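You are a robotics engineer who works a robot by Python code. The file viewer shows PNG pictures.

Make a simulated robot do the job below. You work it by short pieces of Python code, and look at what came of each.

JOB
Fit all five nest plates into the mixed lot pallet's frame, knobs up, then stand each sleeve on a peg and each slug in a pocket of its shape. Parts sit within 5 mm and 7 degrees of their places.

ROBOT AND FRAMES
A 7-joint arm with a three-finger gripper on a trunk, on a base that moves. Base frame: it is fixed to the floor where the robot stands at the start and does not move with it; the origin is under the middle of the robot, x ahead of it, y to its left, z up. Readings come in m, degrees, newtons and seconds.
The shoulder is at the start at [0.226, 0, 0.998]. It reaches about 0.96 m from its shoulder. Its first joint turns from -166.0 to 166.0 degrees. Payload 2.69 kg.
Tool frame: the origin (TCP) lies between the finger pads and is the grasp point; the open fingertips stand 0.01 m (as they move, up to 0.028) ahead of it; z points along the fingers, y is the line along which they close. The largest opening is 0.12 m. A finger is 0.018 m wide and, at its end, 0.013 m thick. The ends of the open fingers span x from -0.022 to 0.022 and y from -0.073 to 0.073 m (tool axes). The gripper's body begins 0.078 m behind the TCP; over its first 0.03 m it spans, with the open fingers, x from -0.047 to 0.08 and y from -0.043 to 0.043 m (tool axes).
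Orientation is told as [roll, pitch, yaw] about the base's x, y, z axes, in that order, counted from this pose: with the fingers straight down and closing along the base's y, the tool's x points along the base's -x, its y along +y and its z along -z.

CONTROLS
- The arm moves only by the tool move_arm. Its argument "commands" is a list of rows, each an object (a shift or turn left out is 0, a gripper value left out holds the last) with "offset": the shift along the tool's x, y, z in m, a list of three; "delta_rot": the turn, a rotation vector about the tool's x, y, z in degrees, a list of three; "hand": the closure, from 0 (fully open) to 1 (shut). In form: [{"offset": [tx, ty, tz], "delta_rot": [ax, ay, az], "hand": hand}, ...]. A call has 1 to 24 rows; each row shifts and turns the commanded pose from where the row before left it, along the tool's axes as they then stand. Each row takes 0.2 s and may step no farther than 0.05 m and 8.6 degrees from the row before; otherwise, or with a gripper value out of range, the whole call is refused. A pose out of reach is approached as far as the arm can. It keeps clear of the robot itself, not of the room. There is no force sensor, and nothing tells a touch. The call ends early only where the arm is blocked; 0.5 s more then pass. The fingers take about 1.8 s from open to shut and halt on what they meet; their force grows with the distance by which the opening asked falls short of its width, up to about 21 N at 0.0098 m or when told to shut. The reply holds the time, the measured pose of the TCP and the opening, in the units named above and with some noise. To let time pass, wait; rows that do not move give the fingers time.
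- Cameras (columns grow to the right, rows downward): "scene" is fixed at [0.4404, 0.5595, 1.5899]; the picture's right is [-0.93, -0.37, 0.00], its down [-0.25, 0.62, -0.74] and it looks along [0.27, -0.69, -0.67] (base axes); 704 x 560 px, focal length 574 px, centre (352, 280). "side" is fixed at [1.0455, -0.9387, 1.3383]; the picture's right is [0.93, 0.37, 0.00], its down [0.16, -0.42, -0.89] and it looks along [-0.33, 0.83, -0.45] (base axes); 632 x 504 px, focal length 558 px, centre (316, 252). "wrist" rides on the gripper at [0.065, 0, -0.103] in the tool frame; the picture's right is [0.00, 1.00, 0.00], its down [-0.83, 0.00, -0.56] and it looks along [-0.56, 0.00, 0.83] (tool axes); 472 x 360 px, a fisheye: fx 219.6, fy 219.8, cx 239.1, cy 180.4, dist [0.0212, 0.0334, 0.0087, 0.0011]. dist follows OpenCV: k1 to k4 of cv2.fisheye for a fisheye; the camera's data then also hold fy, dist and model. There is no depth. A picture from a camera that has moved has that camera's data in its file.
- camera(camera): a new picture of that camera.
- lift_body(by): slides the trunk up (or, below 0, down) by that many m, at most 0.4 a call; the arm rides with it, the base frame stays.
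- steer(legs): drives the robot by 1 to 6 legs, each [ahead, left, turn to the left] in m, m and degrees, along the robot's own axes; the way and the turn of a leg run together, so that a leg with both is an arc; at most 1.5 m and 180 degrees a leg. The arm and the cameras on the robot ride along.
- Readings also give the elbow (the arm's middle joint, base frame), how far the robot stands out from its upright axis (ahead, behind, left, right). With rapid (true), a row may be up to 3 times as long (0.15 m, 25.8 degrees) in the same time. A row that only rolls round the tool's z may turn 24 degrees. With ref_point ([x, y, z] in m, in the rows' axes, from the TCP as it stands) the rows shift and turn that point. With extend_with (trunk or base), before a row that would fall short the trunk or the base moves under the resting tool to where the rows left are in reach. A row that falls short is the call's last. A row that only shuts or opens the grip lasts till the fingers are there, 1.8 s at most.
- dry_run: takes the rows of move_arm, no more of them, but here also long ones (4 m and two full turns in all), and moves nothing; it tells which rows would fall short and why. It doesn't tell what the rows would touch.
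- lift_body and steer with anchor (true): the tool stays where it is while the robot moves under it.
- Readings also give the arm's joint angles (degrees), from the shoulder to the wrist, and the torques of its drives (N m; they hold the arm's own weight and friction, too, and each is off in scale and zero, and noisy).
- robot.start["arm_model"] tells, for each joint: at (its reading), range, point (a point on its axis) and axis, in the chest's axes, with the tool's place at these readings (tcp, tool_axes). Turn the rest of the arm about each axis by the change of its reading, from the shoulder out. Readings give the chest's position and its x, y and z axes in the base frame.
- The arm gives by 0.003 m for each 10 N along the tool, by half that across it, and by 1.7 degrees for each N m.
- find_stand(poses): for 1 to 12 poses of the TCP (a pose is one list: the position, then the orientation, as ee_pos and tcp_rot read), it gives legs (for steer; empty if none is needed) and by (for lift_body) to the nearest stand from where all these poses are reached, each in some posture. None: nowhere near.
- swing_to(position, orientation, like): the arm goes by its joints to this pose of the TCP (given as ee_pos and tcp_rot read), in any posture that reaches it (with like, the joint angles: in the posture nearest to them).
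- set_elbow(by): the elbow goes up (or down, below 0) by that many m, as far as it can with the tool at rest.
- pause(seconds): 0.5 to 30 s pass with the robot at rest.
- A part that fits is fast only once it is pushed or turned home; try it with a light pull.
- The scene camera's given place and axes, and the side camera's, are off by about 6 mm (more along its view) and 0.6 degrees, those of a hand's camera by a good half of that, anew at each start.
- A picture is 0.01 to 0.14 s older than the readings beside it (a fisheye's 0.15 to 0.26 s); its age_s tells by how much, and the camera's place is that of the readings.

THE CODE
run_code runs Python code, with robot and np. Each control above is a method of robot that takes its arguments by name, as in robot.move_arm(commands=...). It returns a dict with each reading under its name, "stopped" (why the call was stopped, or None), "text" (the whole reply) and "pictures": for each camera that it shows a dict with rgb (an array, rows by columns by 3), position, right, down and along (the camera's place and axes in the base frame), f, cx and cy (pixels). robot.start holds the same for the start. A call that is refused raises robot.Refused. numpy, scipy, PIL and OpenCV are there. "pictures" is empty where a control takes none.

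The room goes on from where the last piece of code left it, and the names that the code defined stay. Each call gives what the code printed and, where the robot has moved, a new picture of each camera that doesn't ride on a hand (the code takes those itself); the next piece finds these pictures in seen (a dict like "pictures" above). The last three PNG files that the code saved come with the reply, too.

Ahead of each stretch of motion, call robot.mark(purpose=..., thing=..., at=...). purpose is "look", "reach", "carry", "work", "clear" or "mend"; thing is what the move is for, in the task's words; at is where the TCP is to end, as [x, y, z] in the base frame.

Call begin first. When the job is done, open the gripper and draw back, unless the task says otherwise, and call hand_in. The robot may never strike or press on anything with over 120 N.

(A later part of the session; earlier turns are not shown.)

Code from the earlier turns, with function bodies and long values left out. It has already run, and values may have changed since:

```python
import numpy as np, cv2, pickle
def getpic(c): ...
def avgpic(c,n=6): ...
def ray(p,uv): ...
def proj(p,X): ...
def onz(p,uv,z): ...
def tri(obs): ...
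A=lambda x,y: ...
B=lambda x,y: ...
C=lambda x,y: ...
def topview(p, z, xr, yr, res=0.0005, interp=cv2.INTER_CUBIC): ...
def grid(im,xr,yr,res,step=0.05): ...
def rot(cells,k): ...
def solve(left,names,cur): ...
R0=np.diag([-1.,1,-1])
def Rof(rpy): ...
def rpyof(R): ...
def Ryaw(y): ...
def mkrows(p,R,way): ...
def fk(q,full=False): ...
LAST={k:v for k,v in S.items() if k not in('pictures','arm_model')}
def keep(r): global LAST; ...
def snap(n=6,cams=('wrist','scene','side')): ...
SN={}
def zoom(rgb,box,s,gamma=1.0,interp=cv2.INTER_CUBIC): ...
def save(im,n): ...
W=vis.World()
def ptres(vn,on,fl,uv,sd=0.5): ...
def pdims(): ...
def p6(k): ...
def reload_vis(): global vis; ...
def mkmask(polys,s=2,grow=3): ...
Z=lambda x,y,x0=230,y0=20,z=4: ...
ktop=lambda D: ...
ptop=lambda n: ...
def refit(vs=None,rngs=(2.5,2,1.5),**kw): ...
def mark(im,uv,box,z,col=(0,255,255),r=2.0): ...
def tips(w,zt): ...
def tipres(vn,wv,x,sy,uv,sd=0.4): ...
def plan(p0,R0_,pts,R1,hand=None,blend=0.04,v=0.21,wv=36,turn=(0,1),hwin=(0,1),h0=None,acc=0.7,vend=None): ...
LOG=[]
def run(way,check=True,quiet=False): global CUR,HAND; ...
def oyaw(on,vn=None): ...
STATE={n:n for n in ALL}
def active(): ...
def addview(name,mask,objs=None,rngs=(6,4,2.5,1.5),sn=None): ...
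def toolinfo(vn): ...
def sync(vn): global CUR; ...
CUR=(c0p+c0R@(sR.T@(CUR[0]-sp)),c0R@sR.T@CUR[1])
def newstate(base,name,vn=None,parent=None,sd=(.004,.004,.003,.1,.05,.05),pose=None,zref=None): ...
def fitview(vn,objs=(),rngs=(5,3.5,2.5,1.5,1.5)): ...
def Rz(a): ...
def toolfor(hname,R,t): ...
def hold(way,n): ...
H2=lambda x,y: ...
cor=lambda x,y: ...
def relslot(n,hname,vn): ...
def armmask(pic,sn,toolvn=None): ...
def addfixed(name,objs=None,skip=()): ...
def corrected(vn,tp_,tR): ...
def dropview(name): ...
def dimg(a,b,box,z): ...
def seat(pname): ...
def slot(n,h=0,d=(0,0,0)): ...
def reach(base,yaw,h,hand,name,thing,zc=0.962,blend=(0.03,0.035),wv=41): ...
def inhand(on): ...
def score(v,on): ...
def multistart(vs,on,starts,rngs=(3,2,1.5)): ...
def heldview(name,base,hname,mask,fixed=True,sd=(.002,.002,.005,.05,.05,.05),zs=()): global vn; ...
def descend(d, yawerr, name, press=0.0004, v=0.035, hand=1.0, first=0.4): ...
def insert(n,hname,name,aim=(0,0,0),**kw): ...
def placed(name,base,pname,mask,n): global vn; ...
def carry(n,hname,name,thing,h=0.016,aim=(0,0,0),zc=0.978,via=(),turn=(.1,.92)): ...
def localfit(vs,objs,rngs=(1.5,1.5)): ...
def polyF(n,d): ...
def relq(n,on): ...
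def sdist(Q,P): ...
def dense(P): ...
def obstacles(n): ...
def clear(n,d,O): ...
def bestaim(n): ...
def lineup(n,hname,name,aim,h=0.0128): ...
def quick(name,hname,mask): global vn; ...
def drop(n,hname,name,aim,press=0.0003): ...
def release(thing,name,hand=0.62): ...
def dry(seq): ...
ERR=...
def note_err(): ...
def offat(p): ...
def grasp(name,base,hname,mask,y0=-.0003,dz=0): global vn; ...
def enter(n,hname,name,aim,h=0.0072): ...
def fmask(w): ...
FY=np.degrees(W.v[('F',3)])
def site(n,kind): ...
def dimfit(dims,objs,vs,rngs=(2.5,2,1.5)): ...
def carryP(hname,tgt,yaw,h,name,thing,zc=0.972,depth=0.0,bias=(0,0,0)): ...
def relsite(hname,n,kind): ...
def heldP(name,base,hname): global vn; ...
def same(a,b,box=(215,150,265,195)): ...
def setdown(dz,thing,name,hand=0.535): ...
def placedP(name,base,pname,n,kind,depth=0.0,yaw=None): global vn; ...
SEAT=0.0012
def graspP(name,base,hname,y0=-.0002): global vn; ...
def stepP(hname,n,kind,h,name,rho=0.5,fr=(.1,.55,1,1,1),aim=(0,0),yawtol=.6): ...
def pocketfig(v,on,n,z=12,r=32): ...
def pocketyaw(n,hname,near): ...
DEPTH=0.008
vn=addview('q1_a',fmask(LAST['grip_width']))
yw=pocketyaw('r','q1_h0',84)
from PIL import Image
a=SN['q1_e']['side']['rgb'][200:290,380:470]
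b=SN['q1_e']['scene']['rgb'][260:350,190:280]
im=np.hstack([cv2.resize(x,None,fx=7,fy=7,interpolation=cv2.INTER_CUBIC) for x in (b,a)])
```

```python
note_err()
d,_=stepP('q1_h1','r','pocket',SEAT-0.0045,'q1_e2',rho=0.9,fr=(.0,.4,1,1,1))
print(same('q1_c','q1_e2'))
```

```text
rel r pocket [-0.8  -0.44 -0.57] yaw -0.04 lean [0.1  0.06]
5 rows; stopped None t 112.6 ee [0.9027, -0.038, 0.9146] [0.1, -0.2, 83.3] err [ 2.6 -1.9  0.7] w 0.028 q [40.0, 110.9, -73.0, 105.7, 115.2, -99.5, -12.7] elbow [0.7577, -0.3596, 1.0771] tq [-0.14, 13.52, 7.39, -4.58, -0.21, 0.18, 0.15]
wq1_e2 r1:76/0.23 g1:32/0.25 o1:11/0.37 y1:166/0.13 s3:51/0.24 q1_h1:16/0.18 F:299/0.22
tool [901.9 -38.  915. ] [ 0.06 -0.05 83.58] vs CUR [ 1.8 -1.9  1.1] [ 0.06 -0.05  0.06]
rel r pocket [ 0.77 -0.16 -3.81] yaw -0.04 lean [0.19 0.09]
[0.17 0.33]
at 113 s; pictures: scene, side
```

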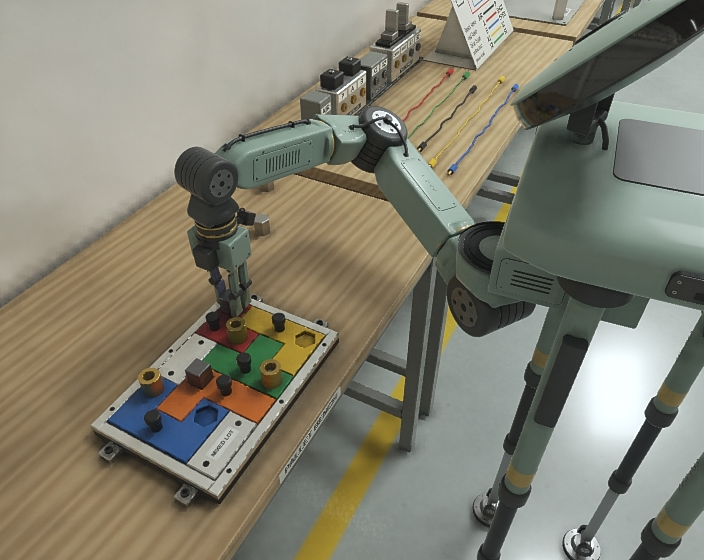

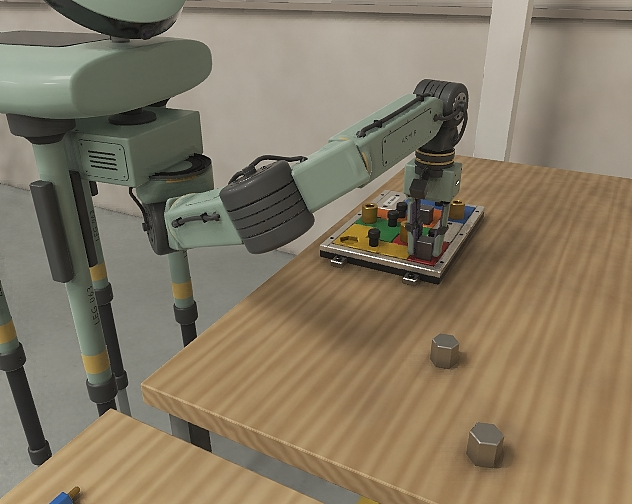

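```python
note_err()
d,_=stepP('q1_h1','r','pocket',SEAT-DEPTH,'q1_d',fr=(.5,1,1,1))
print(same('q1_c','q1_d'))
if d[2]<-0.0055:
    release('square slug','q1_o',0.55)
    for n_ in ('q1_e','q1_e2','q1_d'): dropview(n_)
    placedP('q1_o','sq1','q1','r','pocket',depth=-d[2],yaw=FY+90)
    save(SN['q1_o']['wrist']['rgb'],'w.png')
```

```text
rel r pocket [ 0.77 -0.16 -3.81] yaw -0.04 lean [0.19 0.09]
4 rows; stopped None t 113.5 ee [0.9022, -0.0375, 0.9127] [0.1, -0.2, 83.3] err [ 3.  -1.   1.7] w 0.028 q [40.1, 110.7, -73.1, 105.9, 115.0, -99.3, -12.6] elbow [0.7567, -0.3591, 1.0747] tq [0.22, 13.78, 7.86, -4.58, -0.22, 0.18, 0.04]
wq1_d r1:81/0.25 g1:31/0.27 o1:11/0.27 y1:166/0.10 s3:53/0.31 q1_h1:15/0.26 F:300/0.23
tool [902.  -38.  912.4] [ 0.03 -0.04 83.55] vs CUR [ 2.7 -1.5  1.5] [ 0.03 -0.04  0.04]
rel r pocket [ 0.81 -0.15 -6.4 ] yaw -0.07 lean [0.15 0.11]
[-0.01  0.31]
1 rows; stopped None t 114.3 ee [0.9022, -0.0375, 0.9127] [0.1, -0.2, 83.3] err [ 3.  -1.   1.7] w 0.0538 q [40.0, 110.7, -73.2, 105.9, 115.0, -99.3, -12.6] elbow [0.7567, -0.3591, 1.0747] tq [-0.15, 13.07, 7.69, -4.14, -0.11, 0.1, 0.15]
wq1_o r1:119/0.41 g1:35/0.21 o1:16/0.30 y1:154/0.13 s2:18/0.36 s3:54/0.33 q2:4/0.06 F:304/0.18 q1:50/0.30
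rel r pocket [ 0.18  0.23 -7.96] yaw 0.29 lean [ 0.94 -0.12]
at 114 s; pictures: scene, side, w.png
```

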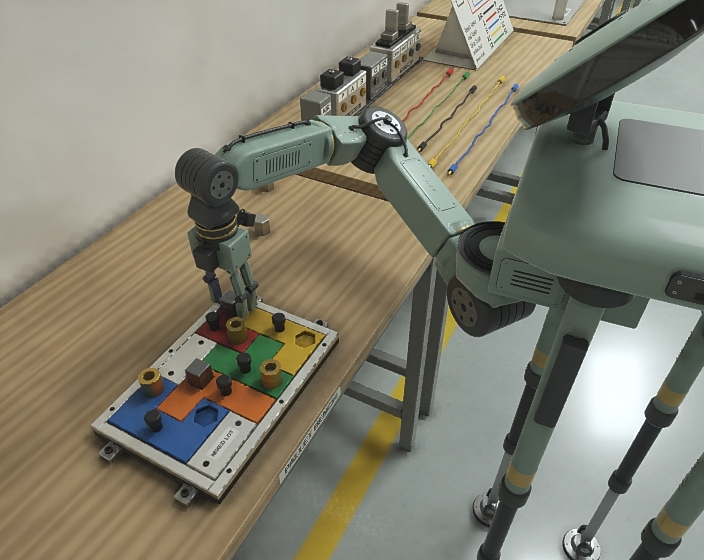

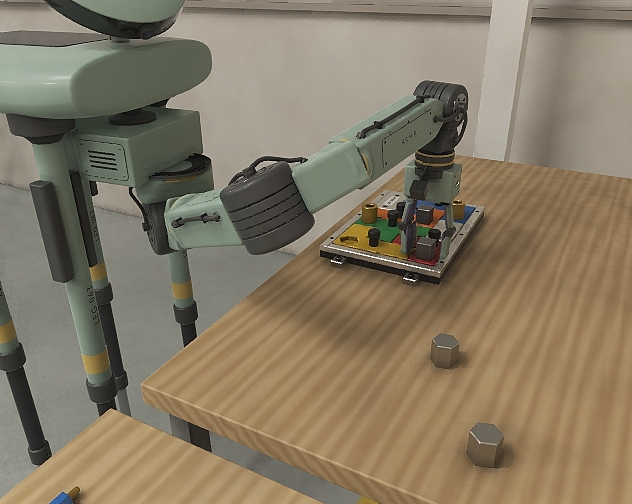

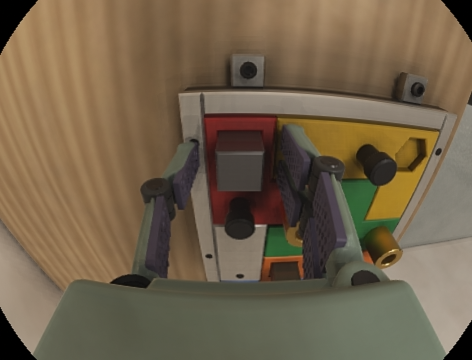

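```python
for b_ in ('hex1','hex2'):
    R_,t_=W.objRT(STATE[b_]);print(b_,t_.round(4),np.degrees(np.arctan2(R_[1,0],R_[0,0])).round(1))
for n in 'by':
    R_,t_=site(n,'pocket');print(n,t_.round(4),np.degrees(np.arctan2(R_[1,0],R_[0,0])).round(1))
print(W.v['zt'],W.v['hexs'],W.v['hexh'])
print(dry([(0.9,-0.037,0.967,83),(1.054,-0.446,0.967,71),(1.054,-0.446,0.891,71),(1.054,-0.446,0.975,71),(0.8247,0.1719,0.975,53.7),(0.8247,0.1719,0.91,53.7),(0.8247,0.1719,0.97,53.7),(0.9826,-0.291,0.967,5.6),(0.9826,-0.291,0.891,5.6),(0.9826,-0.291,0.975,5.6),(0.7533,-0.0201,0.975,-6.3),(0.7533,-0.0201,0.91,-6.3)]))
```

```text
hex1 [ 1.0542 -0.4461  0.8483] -19.0
hex2 [ 0.9826 -0.2912  0.8483] -24.4
b [0.8247 0.1719 0.875 ] 83.7
y [ 0.7533 -0.0201  0.875 ] 83.6
0.8483230506590153 0.031635973389050984 0.034232378799121645
every row is in reach
None
at 114 s; pictures: scene, side
```

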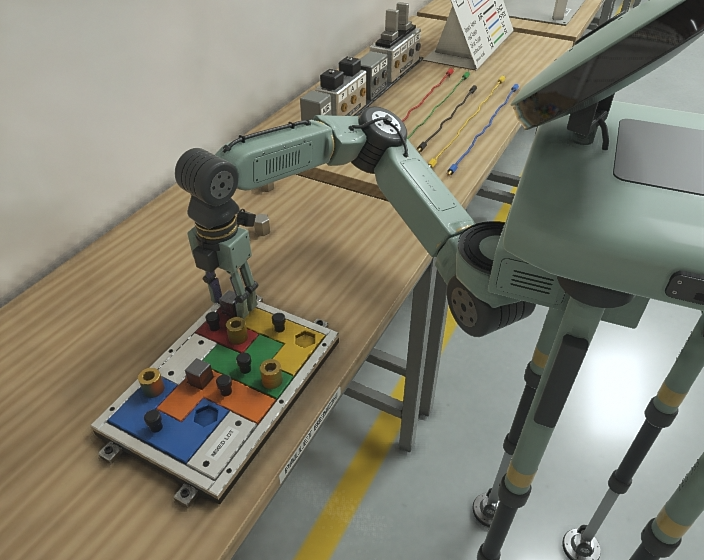

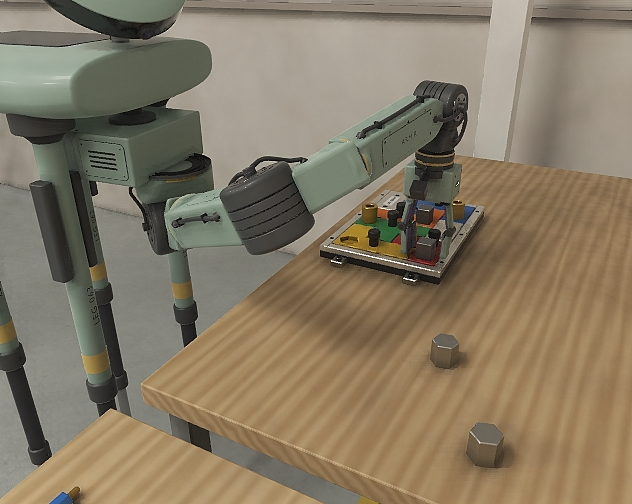

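```python
OFF=offat(W.objRT('hex1')[1]);print(OFF)
reach('hex1',71,0.0425,0.535,'h1_a','hex slug',zc=0.967,blend=(0.024,0.035))
vn=addview('h1_a',fmask(LAST['grip_width']));inhand('hex1');W.stats([vn]);toolinfo(vn)
save(SN['h1_a']['wrist']['rgb'],'w.png')
save(W.draw(vn,(170,90,320,240),5),'wz.png')
```

```text
[ 0.001594   -0.00245852 -0.00029975]
17 rows; stopped None t 117.8 ee [1.0554, -0.4448, 0.8916] [-0.1, -0.2, 70.5] err [ 2.8 -1.2  0.5] w 0.0557 q [55.1, 103.5, -79.7, 57.7, 96.4, -105.5, -66.2] elbow [0.7057, -0.4378, 1.0256] tq [-0.38, 21.21, 7.14, -0.21, -0.12, 0.07, 0.11]
hex1 under hand [ -0.25   0.16 -42.69] [ -0.25   0.05 -89.8 ]
wh1_a y1:49/0.24 s3:9/0.22 hex1:53/0.39 F:59/0.18
tool [1054.3 -446.   891. ] [-0.05 -0.25 70.77] vs CUR [ 1.7 -2.4 -0.1] [-0.05 -0.25 -0.23]
at 118 s; pictures: scene, side, w.png, wz.png
```

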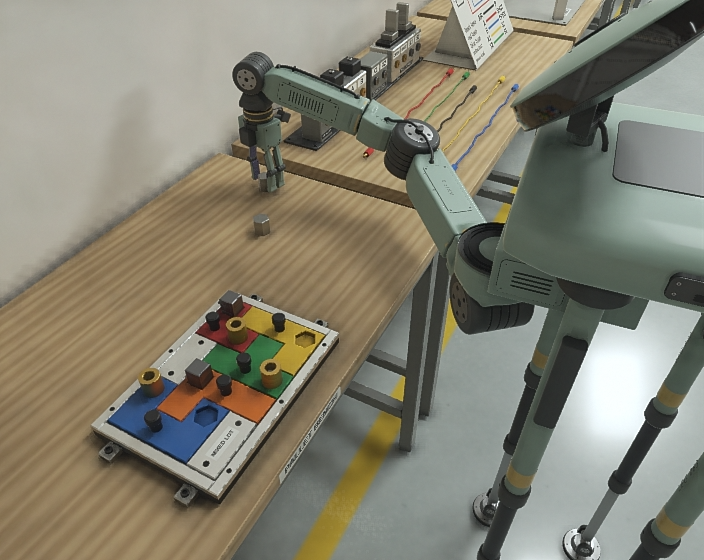

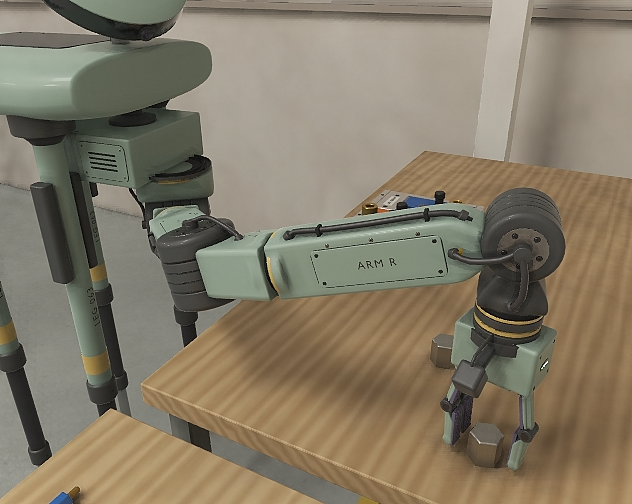

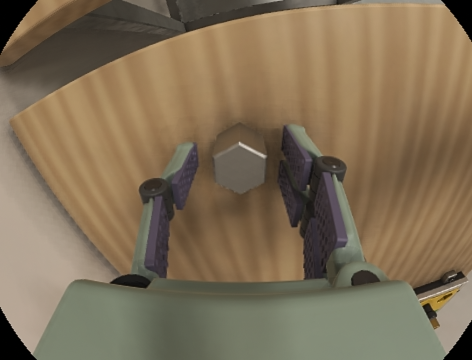

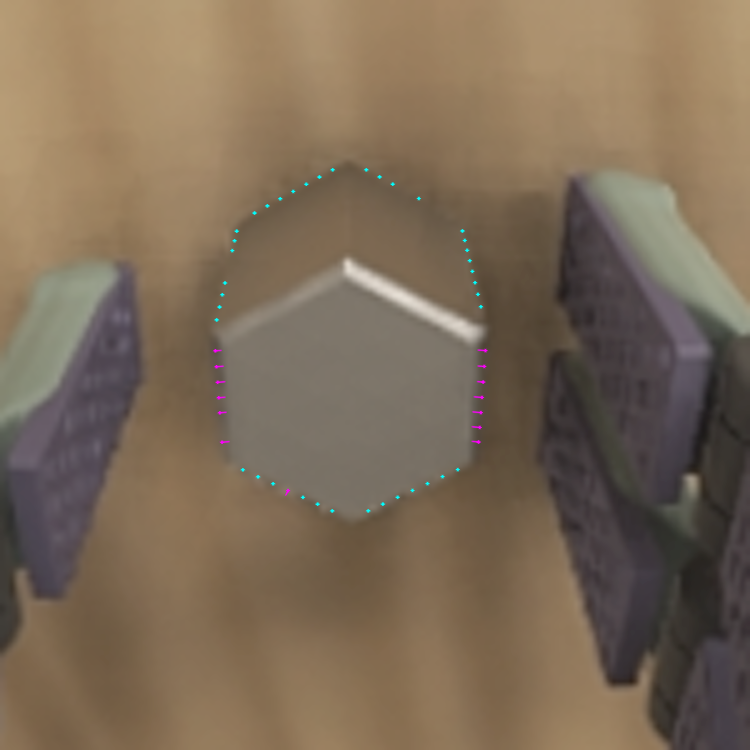

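```python
note_err()
graspP('h1_g','hex1','h1_h0',y0=-.0003)
save(W.draw(vn,(170,90,320,240),5),'wz.png')
yw=pocketyaw('b','h1_h0',53.7);print(yw)
for n in ['b','o']:
    for kind in ('knob','pocket','peg'):
        try: print(n,kind,site(n,kind)[1].round(4))
        except Exception as e: print(n,kind,'-')
```

```text
2 rows; stopped None t 119.0 ee [1.0553, -0.4447, 0.8918] [-0.1, -0.3, 70.5] err [ 2.7 -1.1  0.7] w 0.0319 q [55.1, 103.5, -79.7, 57.8, 96.4, -105.6, -66.2] elbow [0.7057, -0.4378, 1.0256] tq [-0.43, 20.32, 6.62, -0.4, -0.21, 0.21, 0.17]
wh1_g y1:48/0.22 s3:9/0.21 hex2:13/0.11 F:59/0.16 h1_h0:28/0.28
in hand [ -0.04  -0.41 -42.57 -89.06   0.03   0.29]
52.774758888513105
b knob [0.8247 0.1719 0.875 ]
b pocket [0.8247 0.1719 0.875 ]
b peg [0.9241 0.1609 0.875 ]
o knob [0.8688 0.1178 0.8751]
o pocket [0.8688 0.1178 0.8751]
o peg -
at 119 s; pictures: scene, side, wz.png
```

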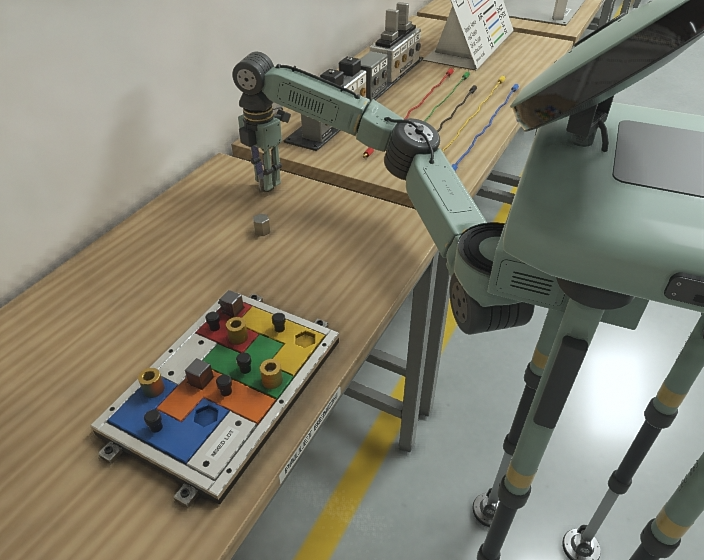

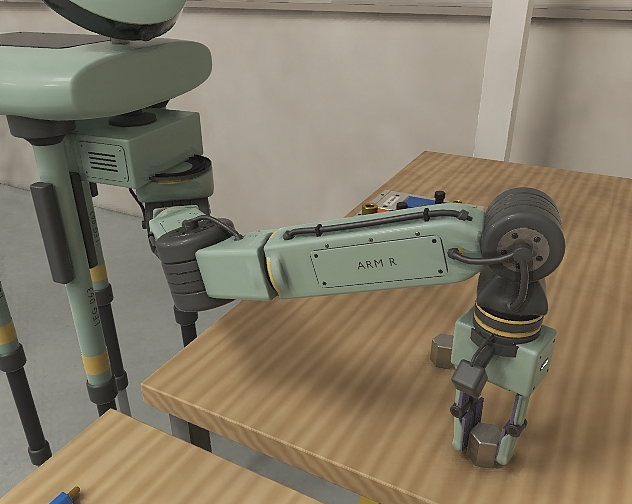

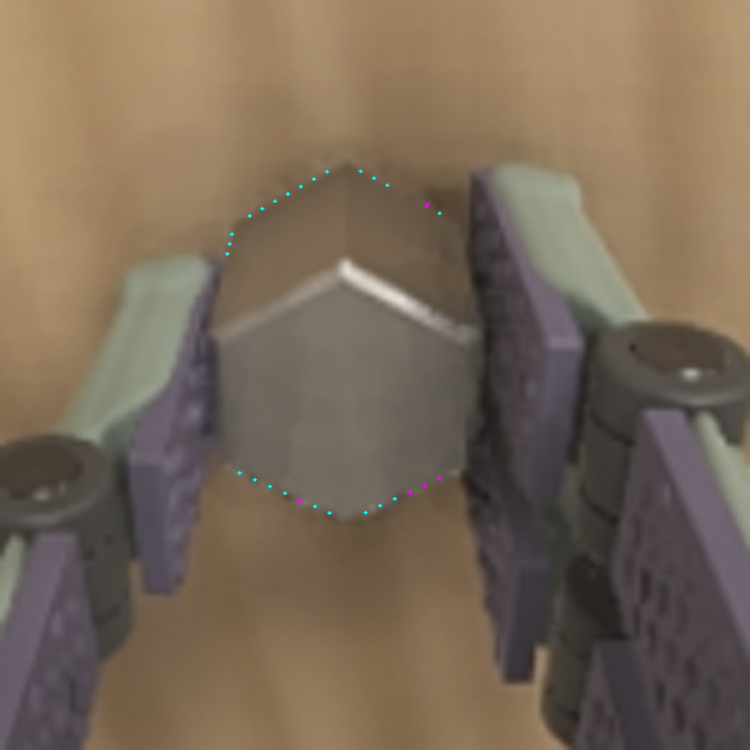

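```python
def carryP(hname,tgt,yaw,h,name,thing,zc=0.972,depth=0.0,bias=(0,0,0),v=0.21):
    th=W.get(hname)[:3];Rt=Ryaw(yaw);fin=tgt-(Rt@R0)@th;tp_=fin+[0,0,h]
    robot.mark(purpose='carry',thing=thing,at=[float(v_) for v_ in fin-[0,0,depth]]);tp_=tp_-offat(tp_)+np.array(bias)
    way=plan(*CUR,[[*CUR[0][:2],zc],[*tp_[:2],zc],tp_],Rt,blend=[0.04,0.025],turn=(.1,.88),hand=1.0,wv=40,v=v)
    print(len(way),'rows planned')
    r=run(hold(way,min(3,24-len(way))));SN[name]=snap(6)
carryP('h1_h0',site('b','pocket')[1],53.4,0.0055,'h1_c','hex slug',zc=0.975,depth=DEPTH,v=0.225)
heldP('h1_c','hex1','h1_h1');note_err();relsite('h1_h1','b','pocket')
save(SN['h1_c']['wrist']['rgb'],'w.png')
save(W.draw(vn,(170,90,320,240),5),'wz.png')
```

```text
19 rows planned
22 rows; stopped None t 123.5 ee [0.8235, 0.172, 0.9243] [0.1, -0.2, 53.3] err [ 3.  -0.2  1.6] w 0.0319 q [7.8, 113.0, -76.7, 96.4, 114.6, -99.4, 39.7] elbow [0.8116, -0.182, 1.085] tq [-0.27, 14.85, 8.15, -4.38, -0.14, 0.06, 0.11]
wh1_c r1:35/0.31 g1:86/0.33 o1:200/0.36 b1:90/0.21 s1:65/0.29 s2:24/0.48 s3:3/0.55 h1_h1:30/0.22 q2:50/0.25 F:522/0.18
scene_h1_c g1:34/0.23 o1:35/0.24 b1:70/0.28 y1:93/0.17 s1:24/0.16 s3:56/0.21 F:363/0.09
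side_h1_c r1:48/0.24 g1:50/0.19 o1:33/0.30 b1:44/0.28 y1:99/0.16 s1:49/0.17 s2:50/0.43 s3:17/0.40 h1_h1:3/0.12 q1:26/0.29 q2:19/0.20 F:274/0.09
tool [823.8 171.4 924.6] [ 0.01  0.02 53.49] vs CUR [ 3.2 -0.7  1.9] [0.01 0.02 0.09]
in hand before [ -0.04  -0.41 -42.57 -89.06   0.03   0.29] now [ -0.34  -0.47 -41.85 -89.58   0.1    0.72]
rel b pocket [-0.76 -1.02  7.68] yaw 0.2 lean [0.54 0.53]
at 124 s; pictures: scene, side, w.png, wz.png
```

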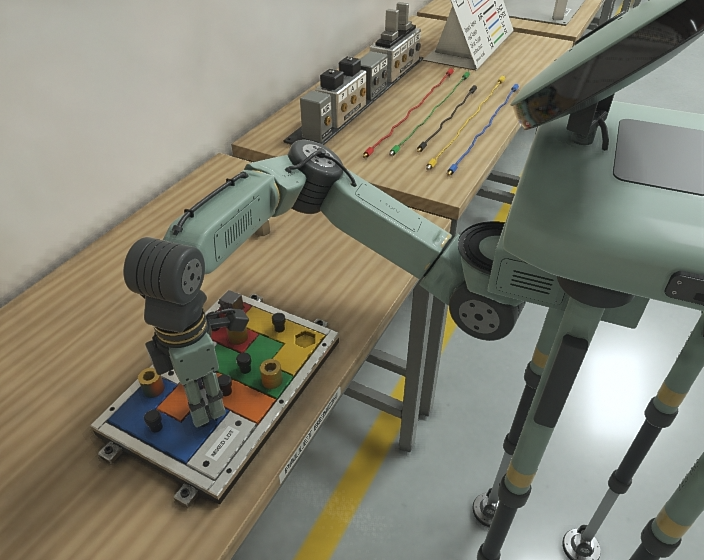

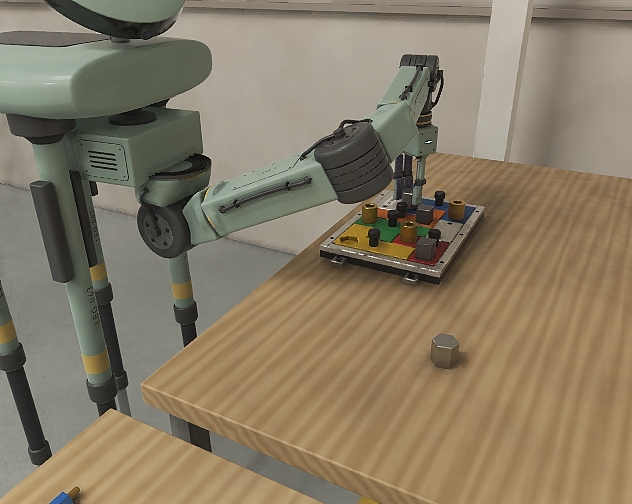

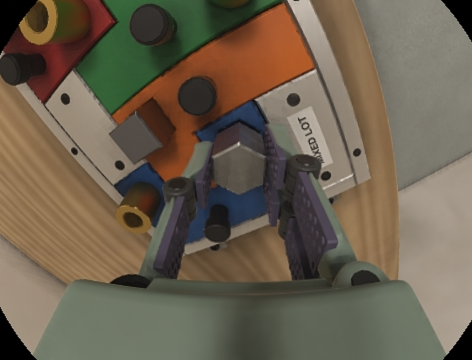

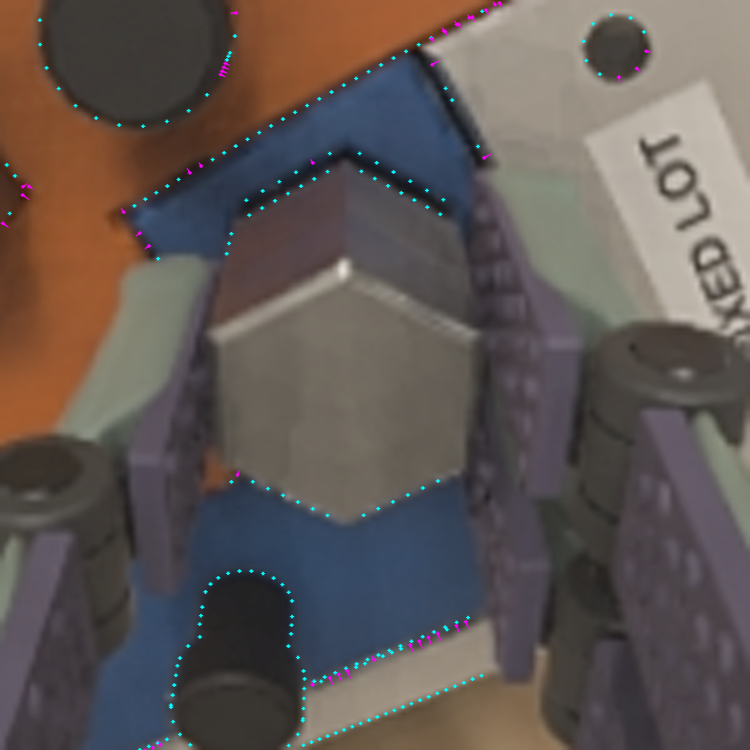

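```python
print(same('h1_g','h1_c',box=(218,135,262,185)))
d,_=stepP('h1_h1','b','pocket',SEAT-0.003,'h1_e',fr=(.15,.5,1,1,1))
print(same('h1_c','h1_e',box=(218,135,262,185)))
save(W.draw(vn,(170,90,320,240),5),'wz.png')
```

```text
[-0.97  0.05]
rel b pocket [-0.76 -1.02  7.68] yaw 0.2 lean [0.54 0.53]
5 rows; stopped None t 124.6 ee [0.8261, 0.1727, 0.9158] [0.1, -0.2, 53.3] err [ 5.1 -0.2  2.2] w 0.0319 q [7.7, 112.2, -77.3, 96.9, 113.8, -98.8, 39.9] elbow [0.814, -0.1847, 1.0782] tq [-0.36, 15.75, 8.27, -4.55, -0.14, 0.21, 0.16]
wh1_e r1:30/0.23 g1:74/0.38 o1:196/0.36 b1:90/0.16 s1:68/0.30 s2:21/0.52 h1_h1:29/0.14 q2:50/0.22 F:517/0.18
tool [824.9 172.9 914.9] [ 0.01  0.04 53.49] vs CUR [3.9 0.1 1.2] [0.01 0.04 0.09]
rel b pocket [ 0.37  0.45 -2.  ] yaw 0.19 lean [0.54 0.55]
[ 0.47 -0.07]
at 125 s; pictures: scene, side, wz.png
```

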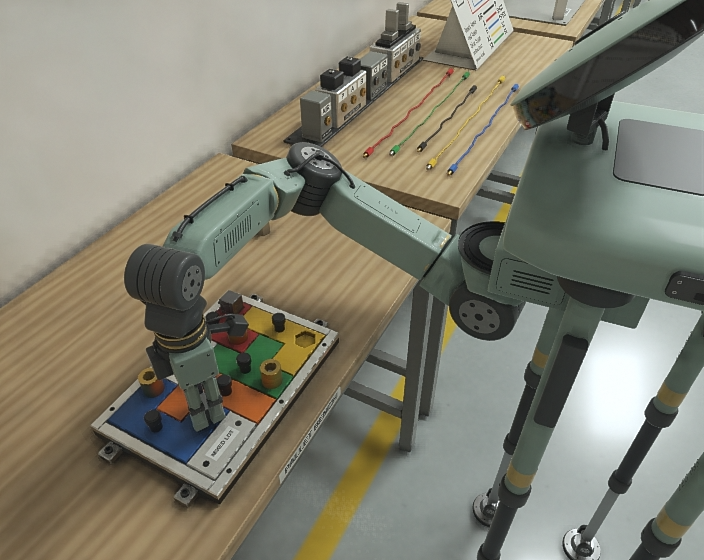

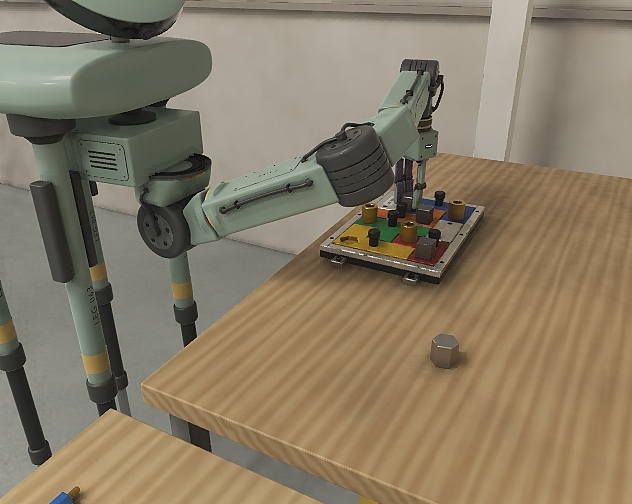

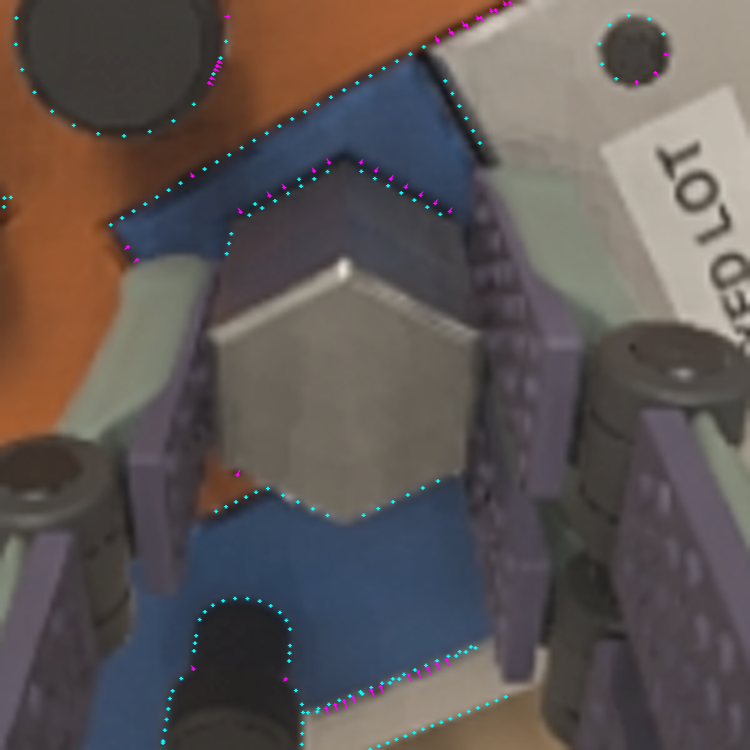

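```python
note_err()
d,_=stepP('h1_h1','b','pocket',SEAT-DEPTH,'h1_d',fr=(.5,1,1,1))
print(same('h1_c','h1_d',box=(218,135,262,185)))
if d[2]<-0.005:
    release('hex slug','h1_o',0.56)
    for n_ in ('h1_e','h1_d'): dropview(n_)
    placedP('h1_o','hex1','h1','b','pocket',depth=-d[2],yaw=FY+90)
    save(SN['h1_o']['wrist']['rgb'],'w.png')
    save(W.draw(vn,(170,90,320,240),5),'wz.png')
```

```text
rel b pocket [ 0.37  0.45 -2.  ] yaw 0.19 lean [0.54 0.55]
4 rows; stopped None t 125.9 ee [0.8238, 0.1721, 0.9118] [0.1, -0.3, 53.3] err [ 3.1 -0.4  2.8] w 0.0319 q [7.9, 111.9, -77.4, 97.6, 113.5, -98.4, 40.2] elbow [0.8156, -0.1857, 1.079] tq [-0.41, 15.21, 7.79, -3.66, 0.37, 0.05, 0.2]
wh1_d r1:27/0.26 g1:80/0.34 o1:200/0.36 b1:82/0.15 s1:68/0.30 s2:18/0.34 h1_h1:16/0.35 q2:51/0.25 F:513/0.20
tool [823.5 172.5 911.1] [ 0.   -0.03 53.5 ] vs CUR [2.8 0.  2.1] [ 0.   -0.03  0.1 ]
rel b pocket [-0.98  0.05 -5.82] yaw 0.21 lean [0.5 0.5]
[ 0.46 -0.11]
1 rows; stopped None t 126.7 ee [0.8239, 0.1726, 0.9117] [0.1, -0.3, 53.3] err [3.2 0.1 2.7] w 0.0526 q [7.9, 111.9, -77.4, 97.8, 113.6, -98.4, 40.4] elbow [0.8156, -0.1857, 1.079] tq [-0.43, 14.27, 6.78, -4.42, -0.07, 0.14, 0.07]
wh1_o r1:27/0.16 g1:80/0.33 o1:199/0.32 b1:101/0.15 s1:44/0.29 s2:16/0.55 q2:51/0.30 F:515/0.25 h1:40/0.32
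rel b pocket [-0.76  0.2  -7.36] yaw -0.64 lean [-0.11  0.05]
at 127 s; pictures: scene, side, w.png, wz.png
```

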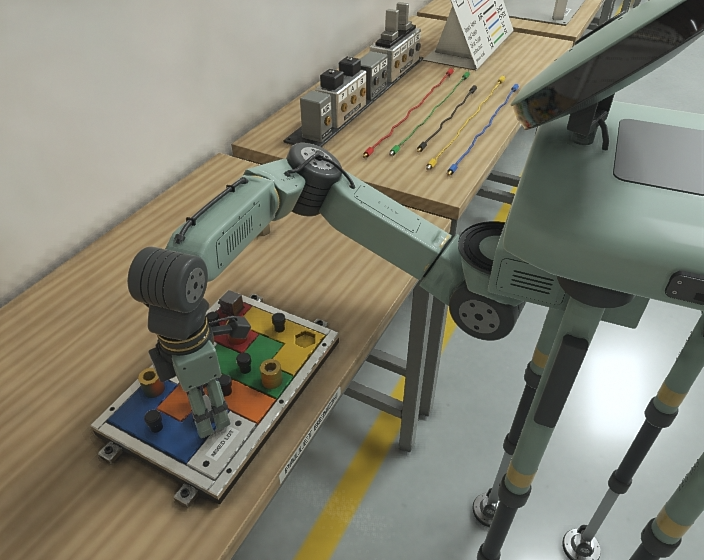

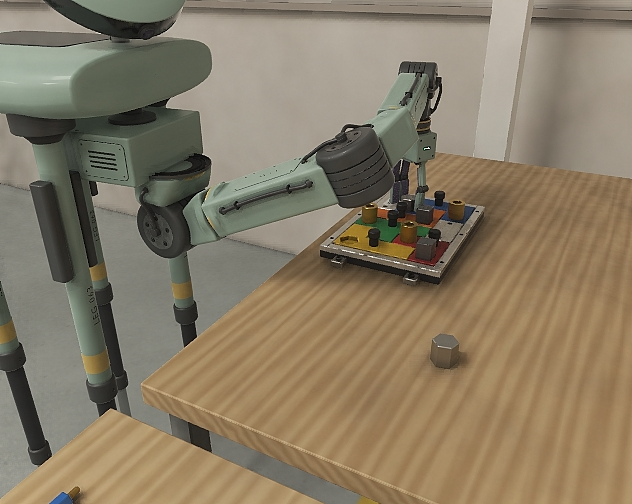

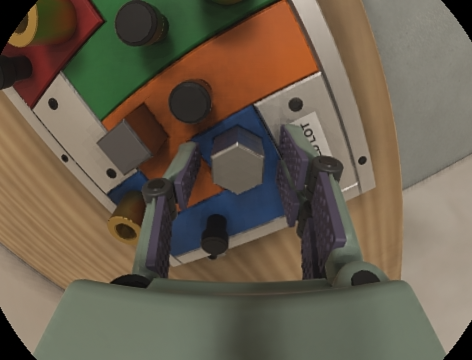

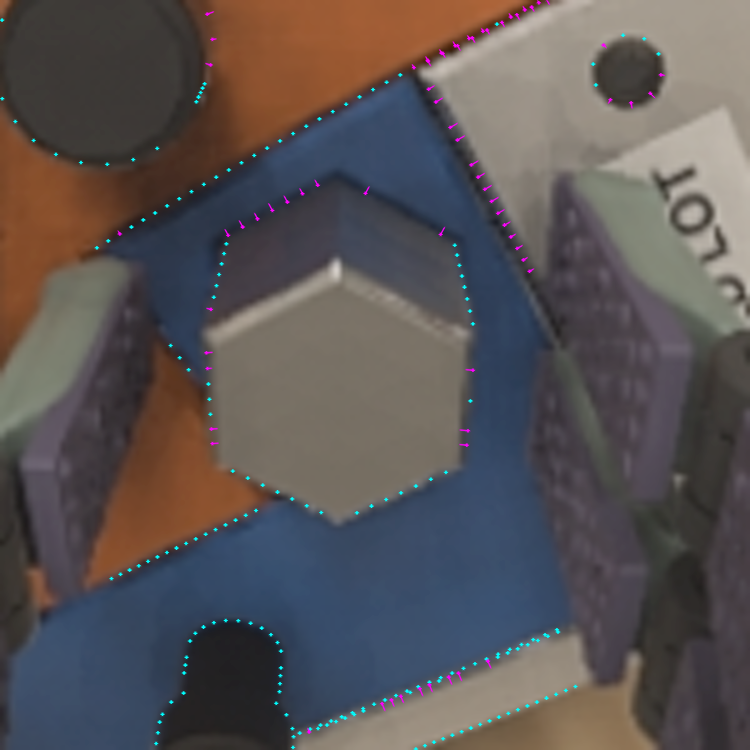

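```python
OFF=offat(W.objRT('hex2')[1]);print(OFF)
reach('hex2',5.6,0.0425,0.535,'h2_a','hex slug',zc=0.967,blend=(0.022,0.035))
vn=addview('h2_a',fmask(LAST['grip_width']));inhand('hex2');W.stats([vn]);toolinfo(vn)
save(SN['h2_a']['wrist']['rgb'],'w.png')
save(W.draw(vn,(170,90,320,240),5),'wz.png')
```

```text
[ 0.00120041 -0.00207731  0.00036717]
19 rows; stopped None t 130.6 ee [0.98, -0.2908, 0.8936] [0.0, 0.0, 5.3] err [-1.3 -1.7  3.1] w 0.0554 q [61.8, 105.3, -76.2, 92.7, 106.3, -102.5, 28.9] elbow [0.6708, -0.4607, 1.0412] tq [-0.03, 16.44, 7.54, -3.12, 0.02, 0.14, 0.07]
hex2 under hand [  2.77   0.05 -44.91] [  0.    -0.14 -30.  ]
wh2_a hex2:56/0.35
tool [ 979.9 -291.6  893.2] [0.07 0.12 5.55] vs CUR [-1.5 -2.4  2.8] [ 0.07  0.12 -0.05]
at 131 s; pictures: scene, side, w.png, wz.png
```

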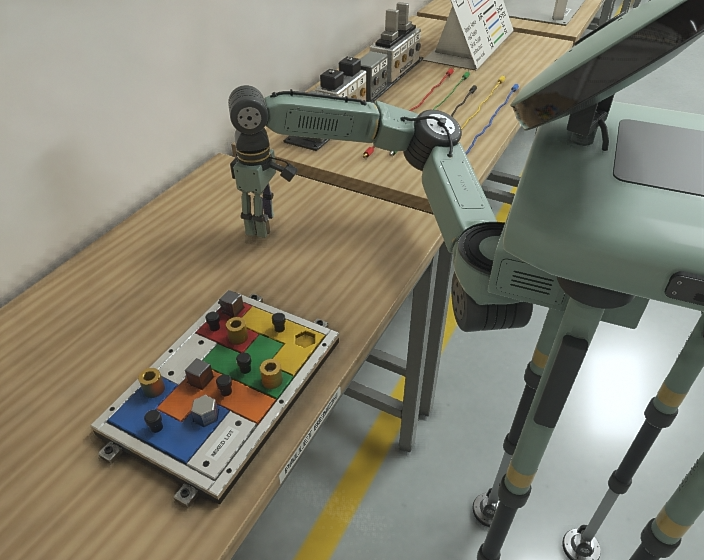

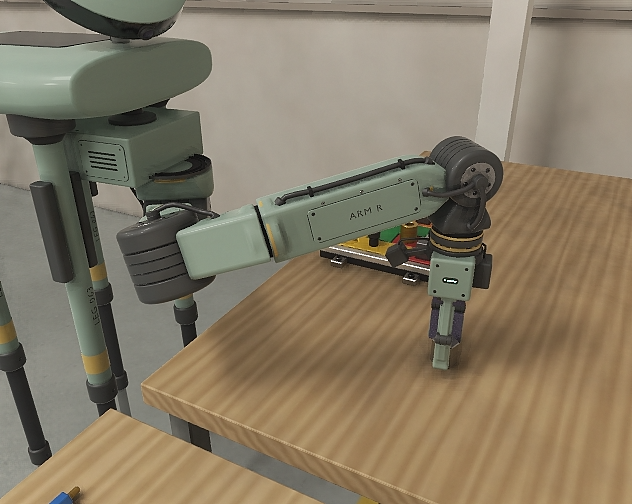

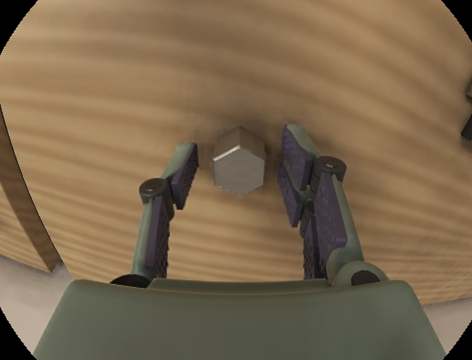

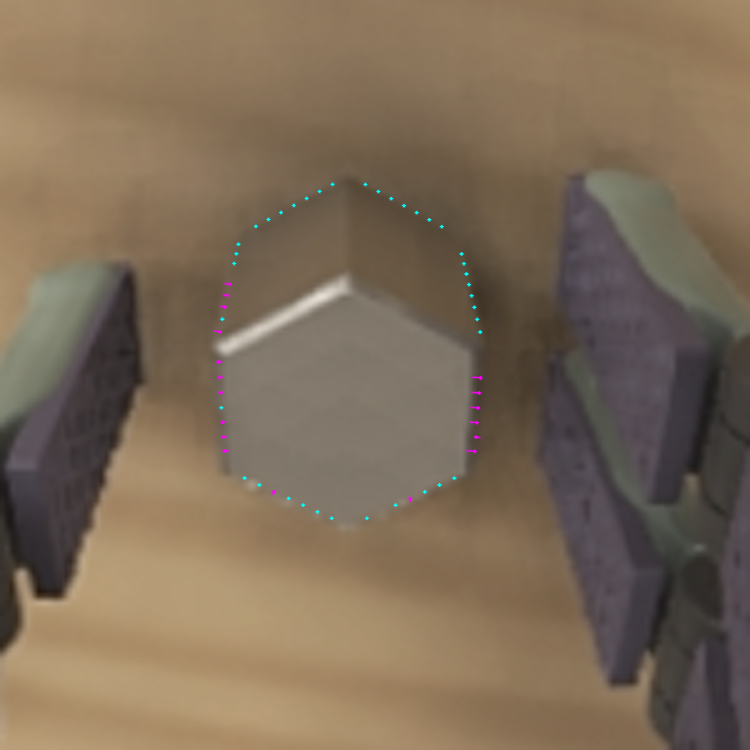

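```python
note_err()
graspP('h2_g','hex2','h2_h0',y0=-.0003)
toolinfo(vn)
save(W.draw(vn,(170,90,320,240),5),'wz.png')
yw=pocketyaw('y','h2_h0',-6.3);print(yw)
```

```text
3 rows; stopped None t 131.7 ee [0.984, -0.2925, 0.8927] [0.0, 0.0, 5.3] err [ 0.7 -3.6  2.2] w 0.0319 q [61.3, 105.3, -76.3, 91.9, 106.1, -102.7, 28.6] elbow [0.6755, -0.4565, 1.0401] tq [-0.16, 16.24, 7.47, -2.61, -0.42, 0.34, 0.13]
wh2_g h2_h0:28/0.26
in hand [ -0.36  -0.49 -44.69 -29.66  -0.03  -0.03]
tool [ 981.9 -291.9  892.1] [-0.05  0.15  5.49] vs CUR [-1.3 -3.   1.7] [-0.05  0.15 -0.11]
-6.771948882182059
at 132 s; pictures: scene, side, wz.png
```

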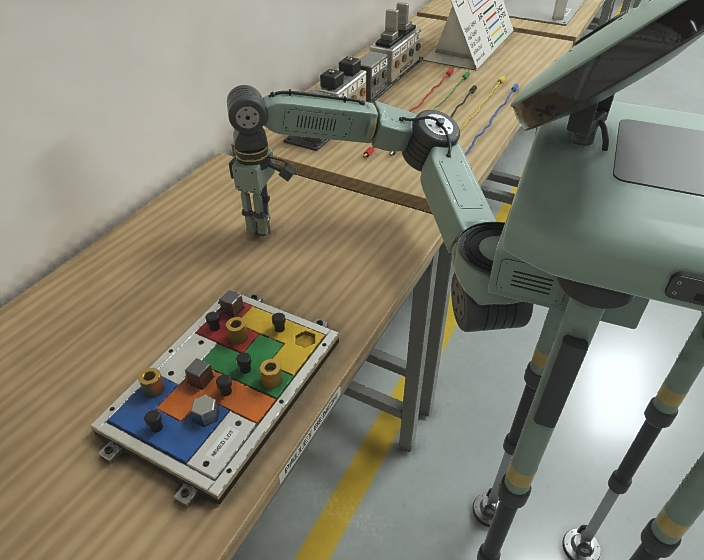

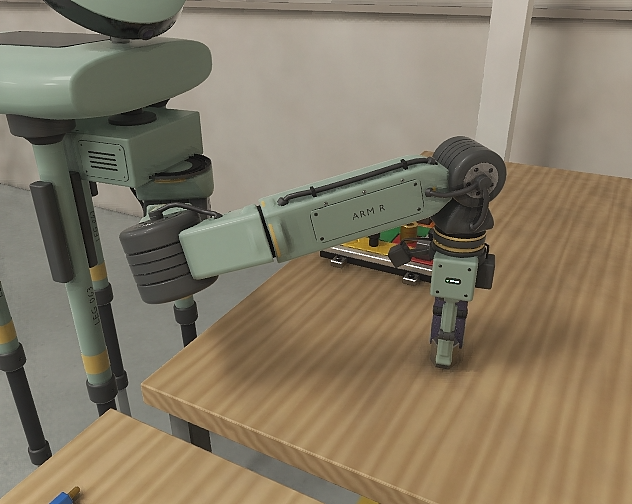

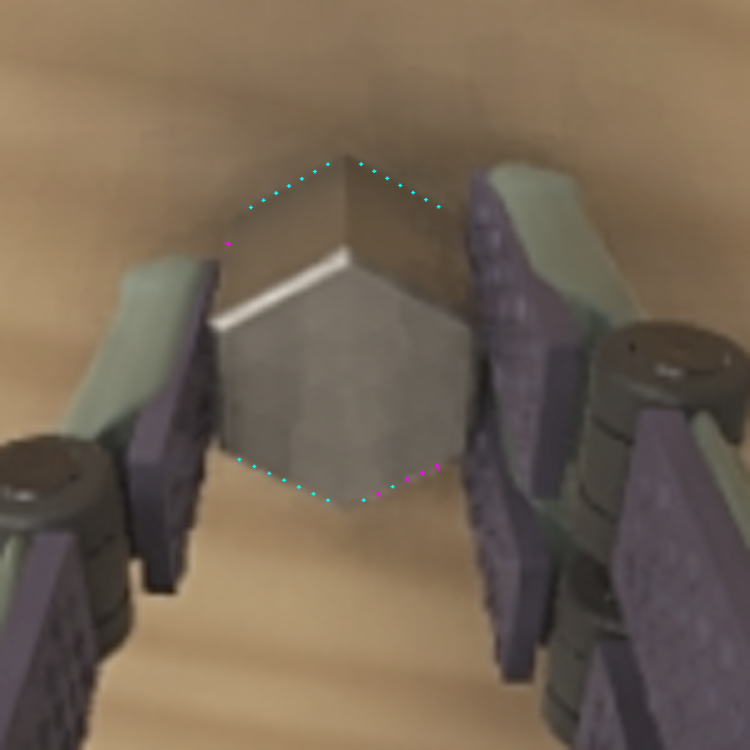

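```python
carryP('h2_h0',site('y','pocket')[1],-6.55,0.0055,'h2_c','hex slug',zc=0.975,depth=DEPTH)
heldP('h2_c','hex2','h2_h1');note_err();relsite('h2_h1','y','pocket')
print(same('h2_g','h2_c',box=(218,135,262,185)))
save(SN['h2_c']['wrist']['rgb'],'w.png')
save(W.draw(vn,(170,90,320,240),5),'wz.png')
```

```text
13 rows planned
16 rows; stopped None t 135.3 ee [0.7516, -0.0175, 0.9261] [0.2, 0.0, -6.8] err [-0.1  2.4  2. ] w 0.0319 q [43.4, 112.4, -60.1, 127.4, 126.0, -97.5, 99.0] elbow [0.7373, -0.3741, 1.0914] tq [-0.1, 9.63, 5.81, -6.63, -0.16, 0.23, 0.16]
wh2_c r1:38/0.24 g1:64/0.32 o1:94/0.18 b1:75/0.16 y1:139/0.29 s1:36/0.11 s2:20/0.15 s3:62/0.25 h1:30/0.32 h2_h1:31/0.23 q1:11/0.72 q2:31/0.32 F:289/0.20
scene_h2_c r1:55/0.23 g1:77/0.18 o1:83/0.22 b1:84/0.36 y1:44/0.14 s1:54/0.26 s2:50/0.18 s3:54/0.19 h1:27/0.20 h2_h1:8/0.42 q1:27/0.33 q2:27/0.10 F:487/0.10
side_h2_c r1:45/0.16 g1:43/0.22 o1:34/0.34 b1:47/0.24 y1:64/0.18 s1:49/0.22 s2:50/0.21 s3:24/0.29 h1:13/0.25 h2_h1:12/0.12 q1:25/0.36 q2:24/0.15 F:310/0.11
tool [752.6 -18.4 926.9] [ 0.12  0.17 -6.5 ] vs CUR [1.  1.4 2.8] [0.12 0.17 0.05]
in hand before [ -0.36  -0.49 -44.69 -29.66  -0.03  -0.03] now [ -0.7   -0.55 -44.43 -29.37   0.     0.6 ]
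rel y pocket [-1.55  1.32  7.55] yaw 0.56 lean [ 0.74 -0.21]
[0.15 0.42]
at 135 s; pictures: scene, side, w.png, wz.png
```

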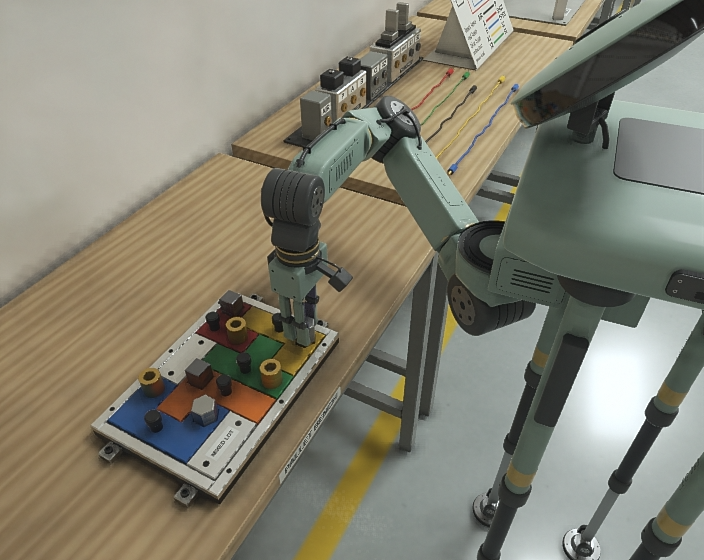

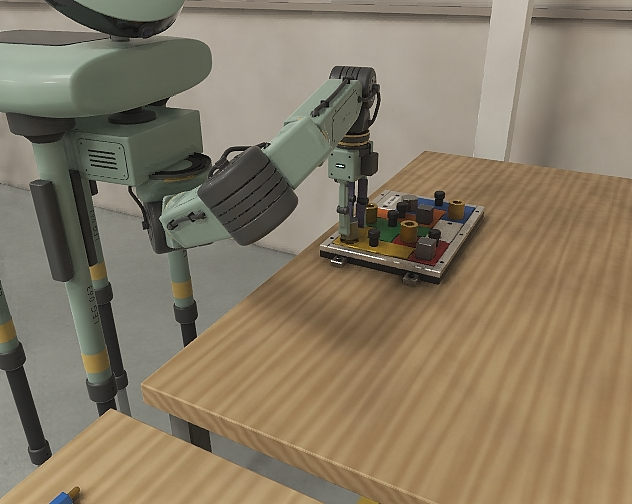

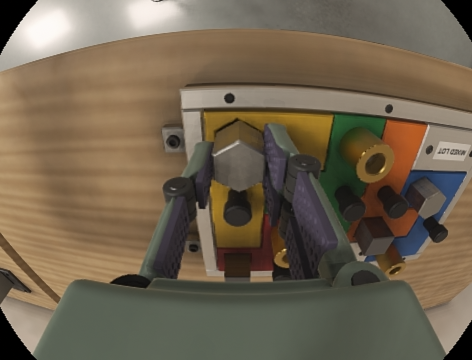

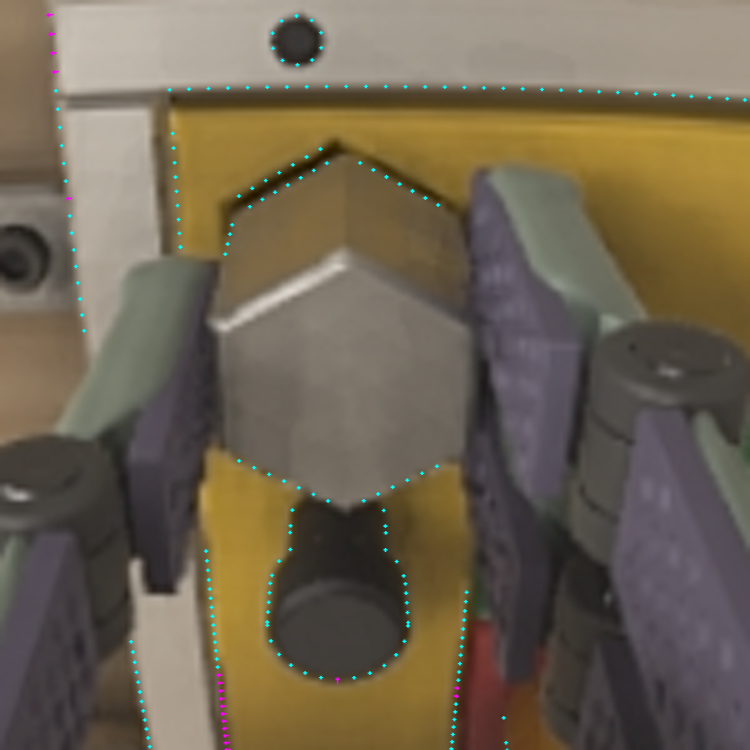

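```python
d,_=stepP('h2_h1','y','pocket',SEAT-0.003,'h2_e',fr=(.15,.5,1,1,1))
print(same('h2_c','h2_e',box=(218,135,262,185)))
save(W.draw(vn,(170,90,320,240),5),'wz.png')
```

```text
rel y pocket [-1.55  1.32  7.55] yaw 0.56 lean [ 0.74 -0.21]
5 rows; stopped None t 136.4 ee [0.755, -0.0195, 0.9177] [0.2, 0.0, -6.8] err [2.3 1.1 2. ] w 0.0319 q [43.6, 111.8, -61.0, 128.1, 125.1, -97.0, 98.9] elbow [0.7389, -0.378, 1.087] tq [-0.06, 10.21, 6.8, -6.67, -0.13, 0.05, 0.12]
wh2_e r1:37/0.39 g1:60/0.26 o1:94/0.18 b1:69/0.13 y1:157/0.36 s1:24/0.11 s2:18/0.16 s3:69/0.16 h1:30/0.28 h2_h1:31/0.40 q1:11/1.06 q2:32/0.30 F:268/0.18
tool [754.3 -19.7 918.4] [ 0.1   0.21 -6.51] vs CUR [1.6 1.  2.7] [0.1  0.21 0.04]
rel y pocket [ 0.1   0.06 -1.02] yaw 0.55 lean [ 0.79 -0.19]
[0.55 0.06]
at 136 s; pictures: scene, side, wz.png
```

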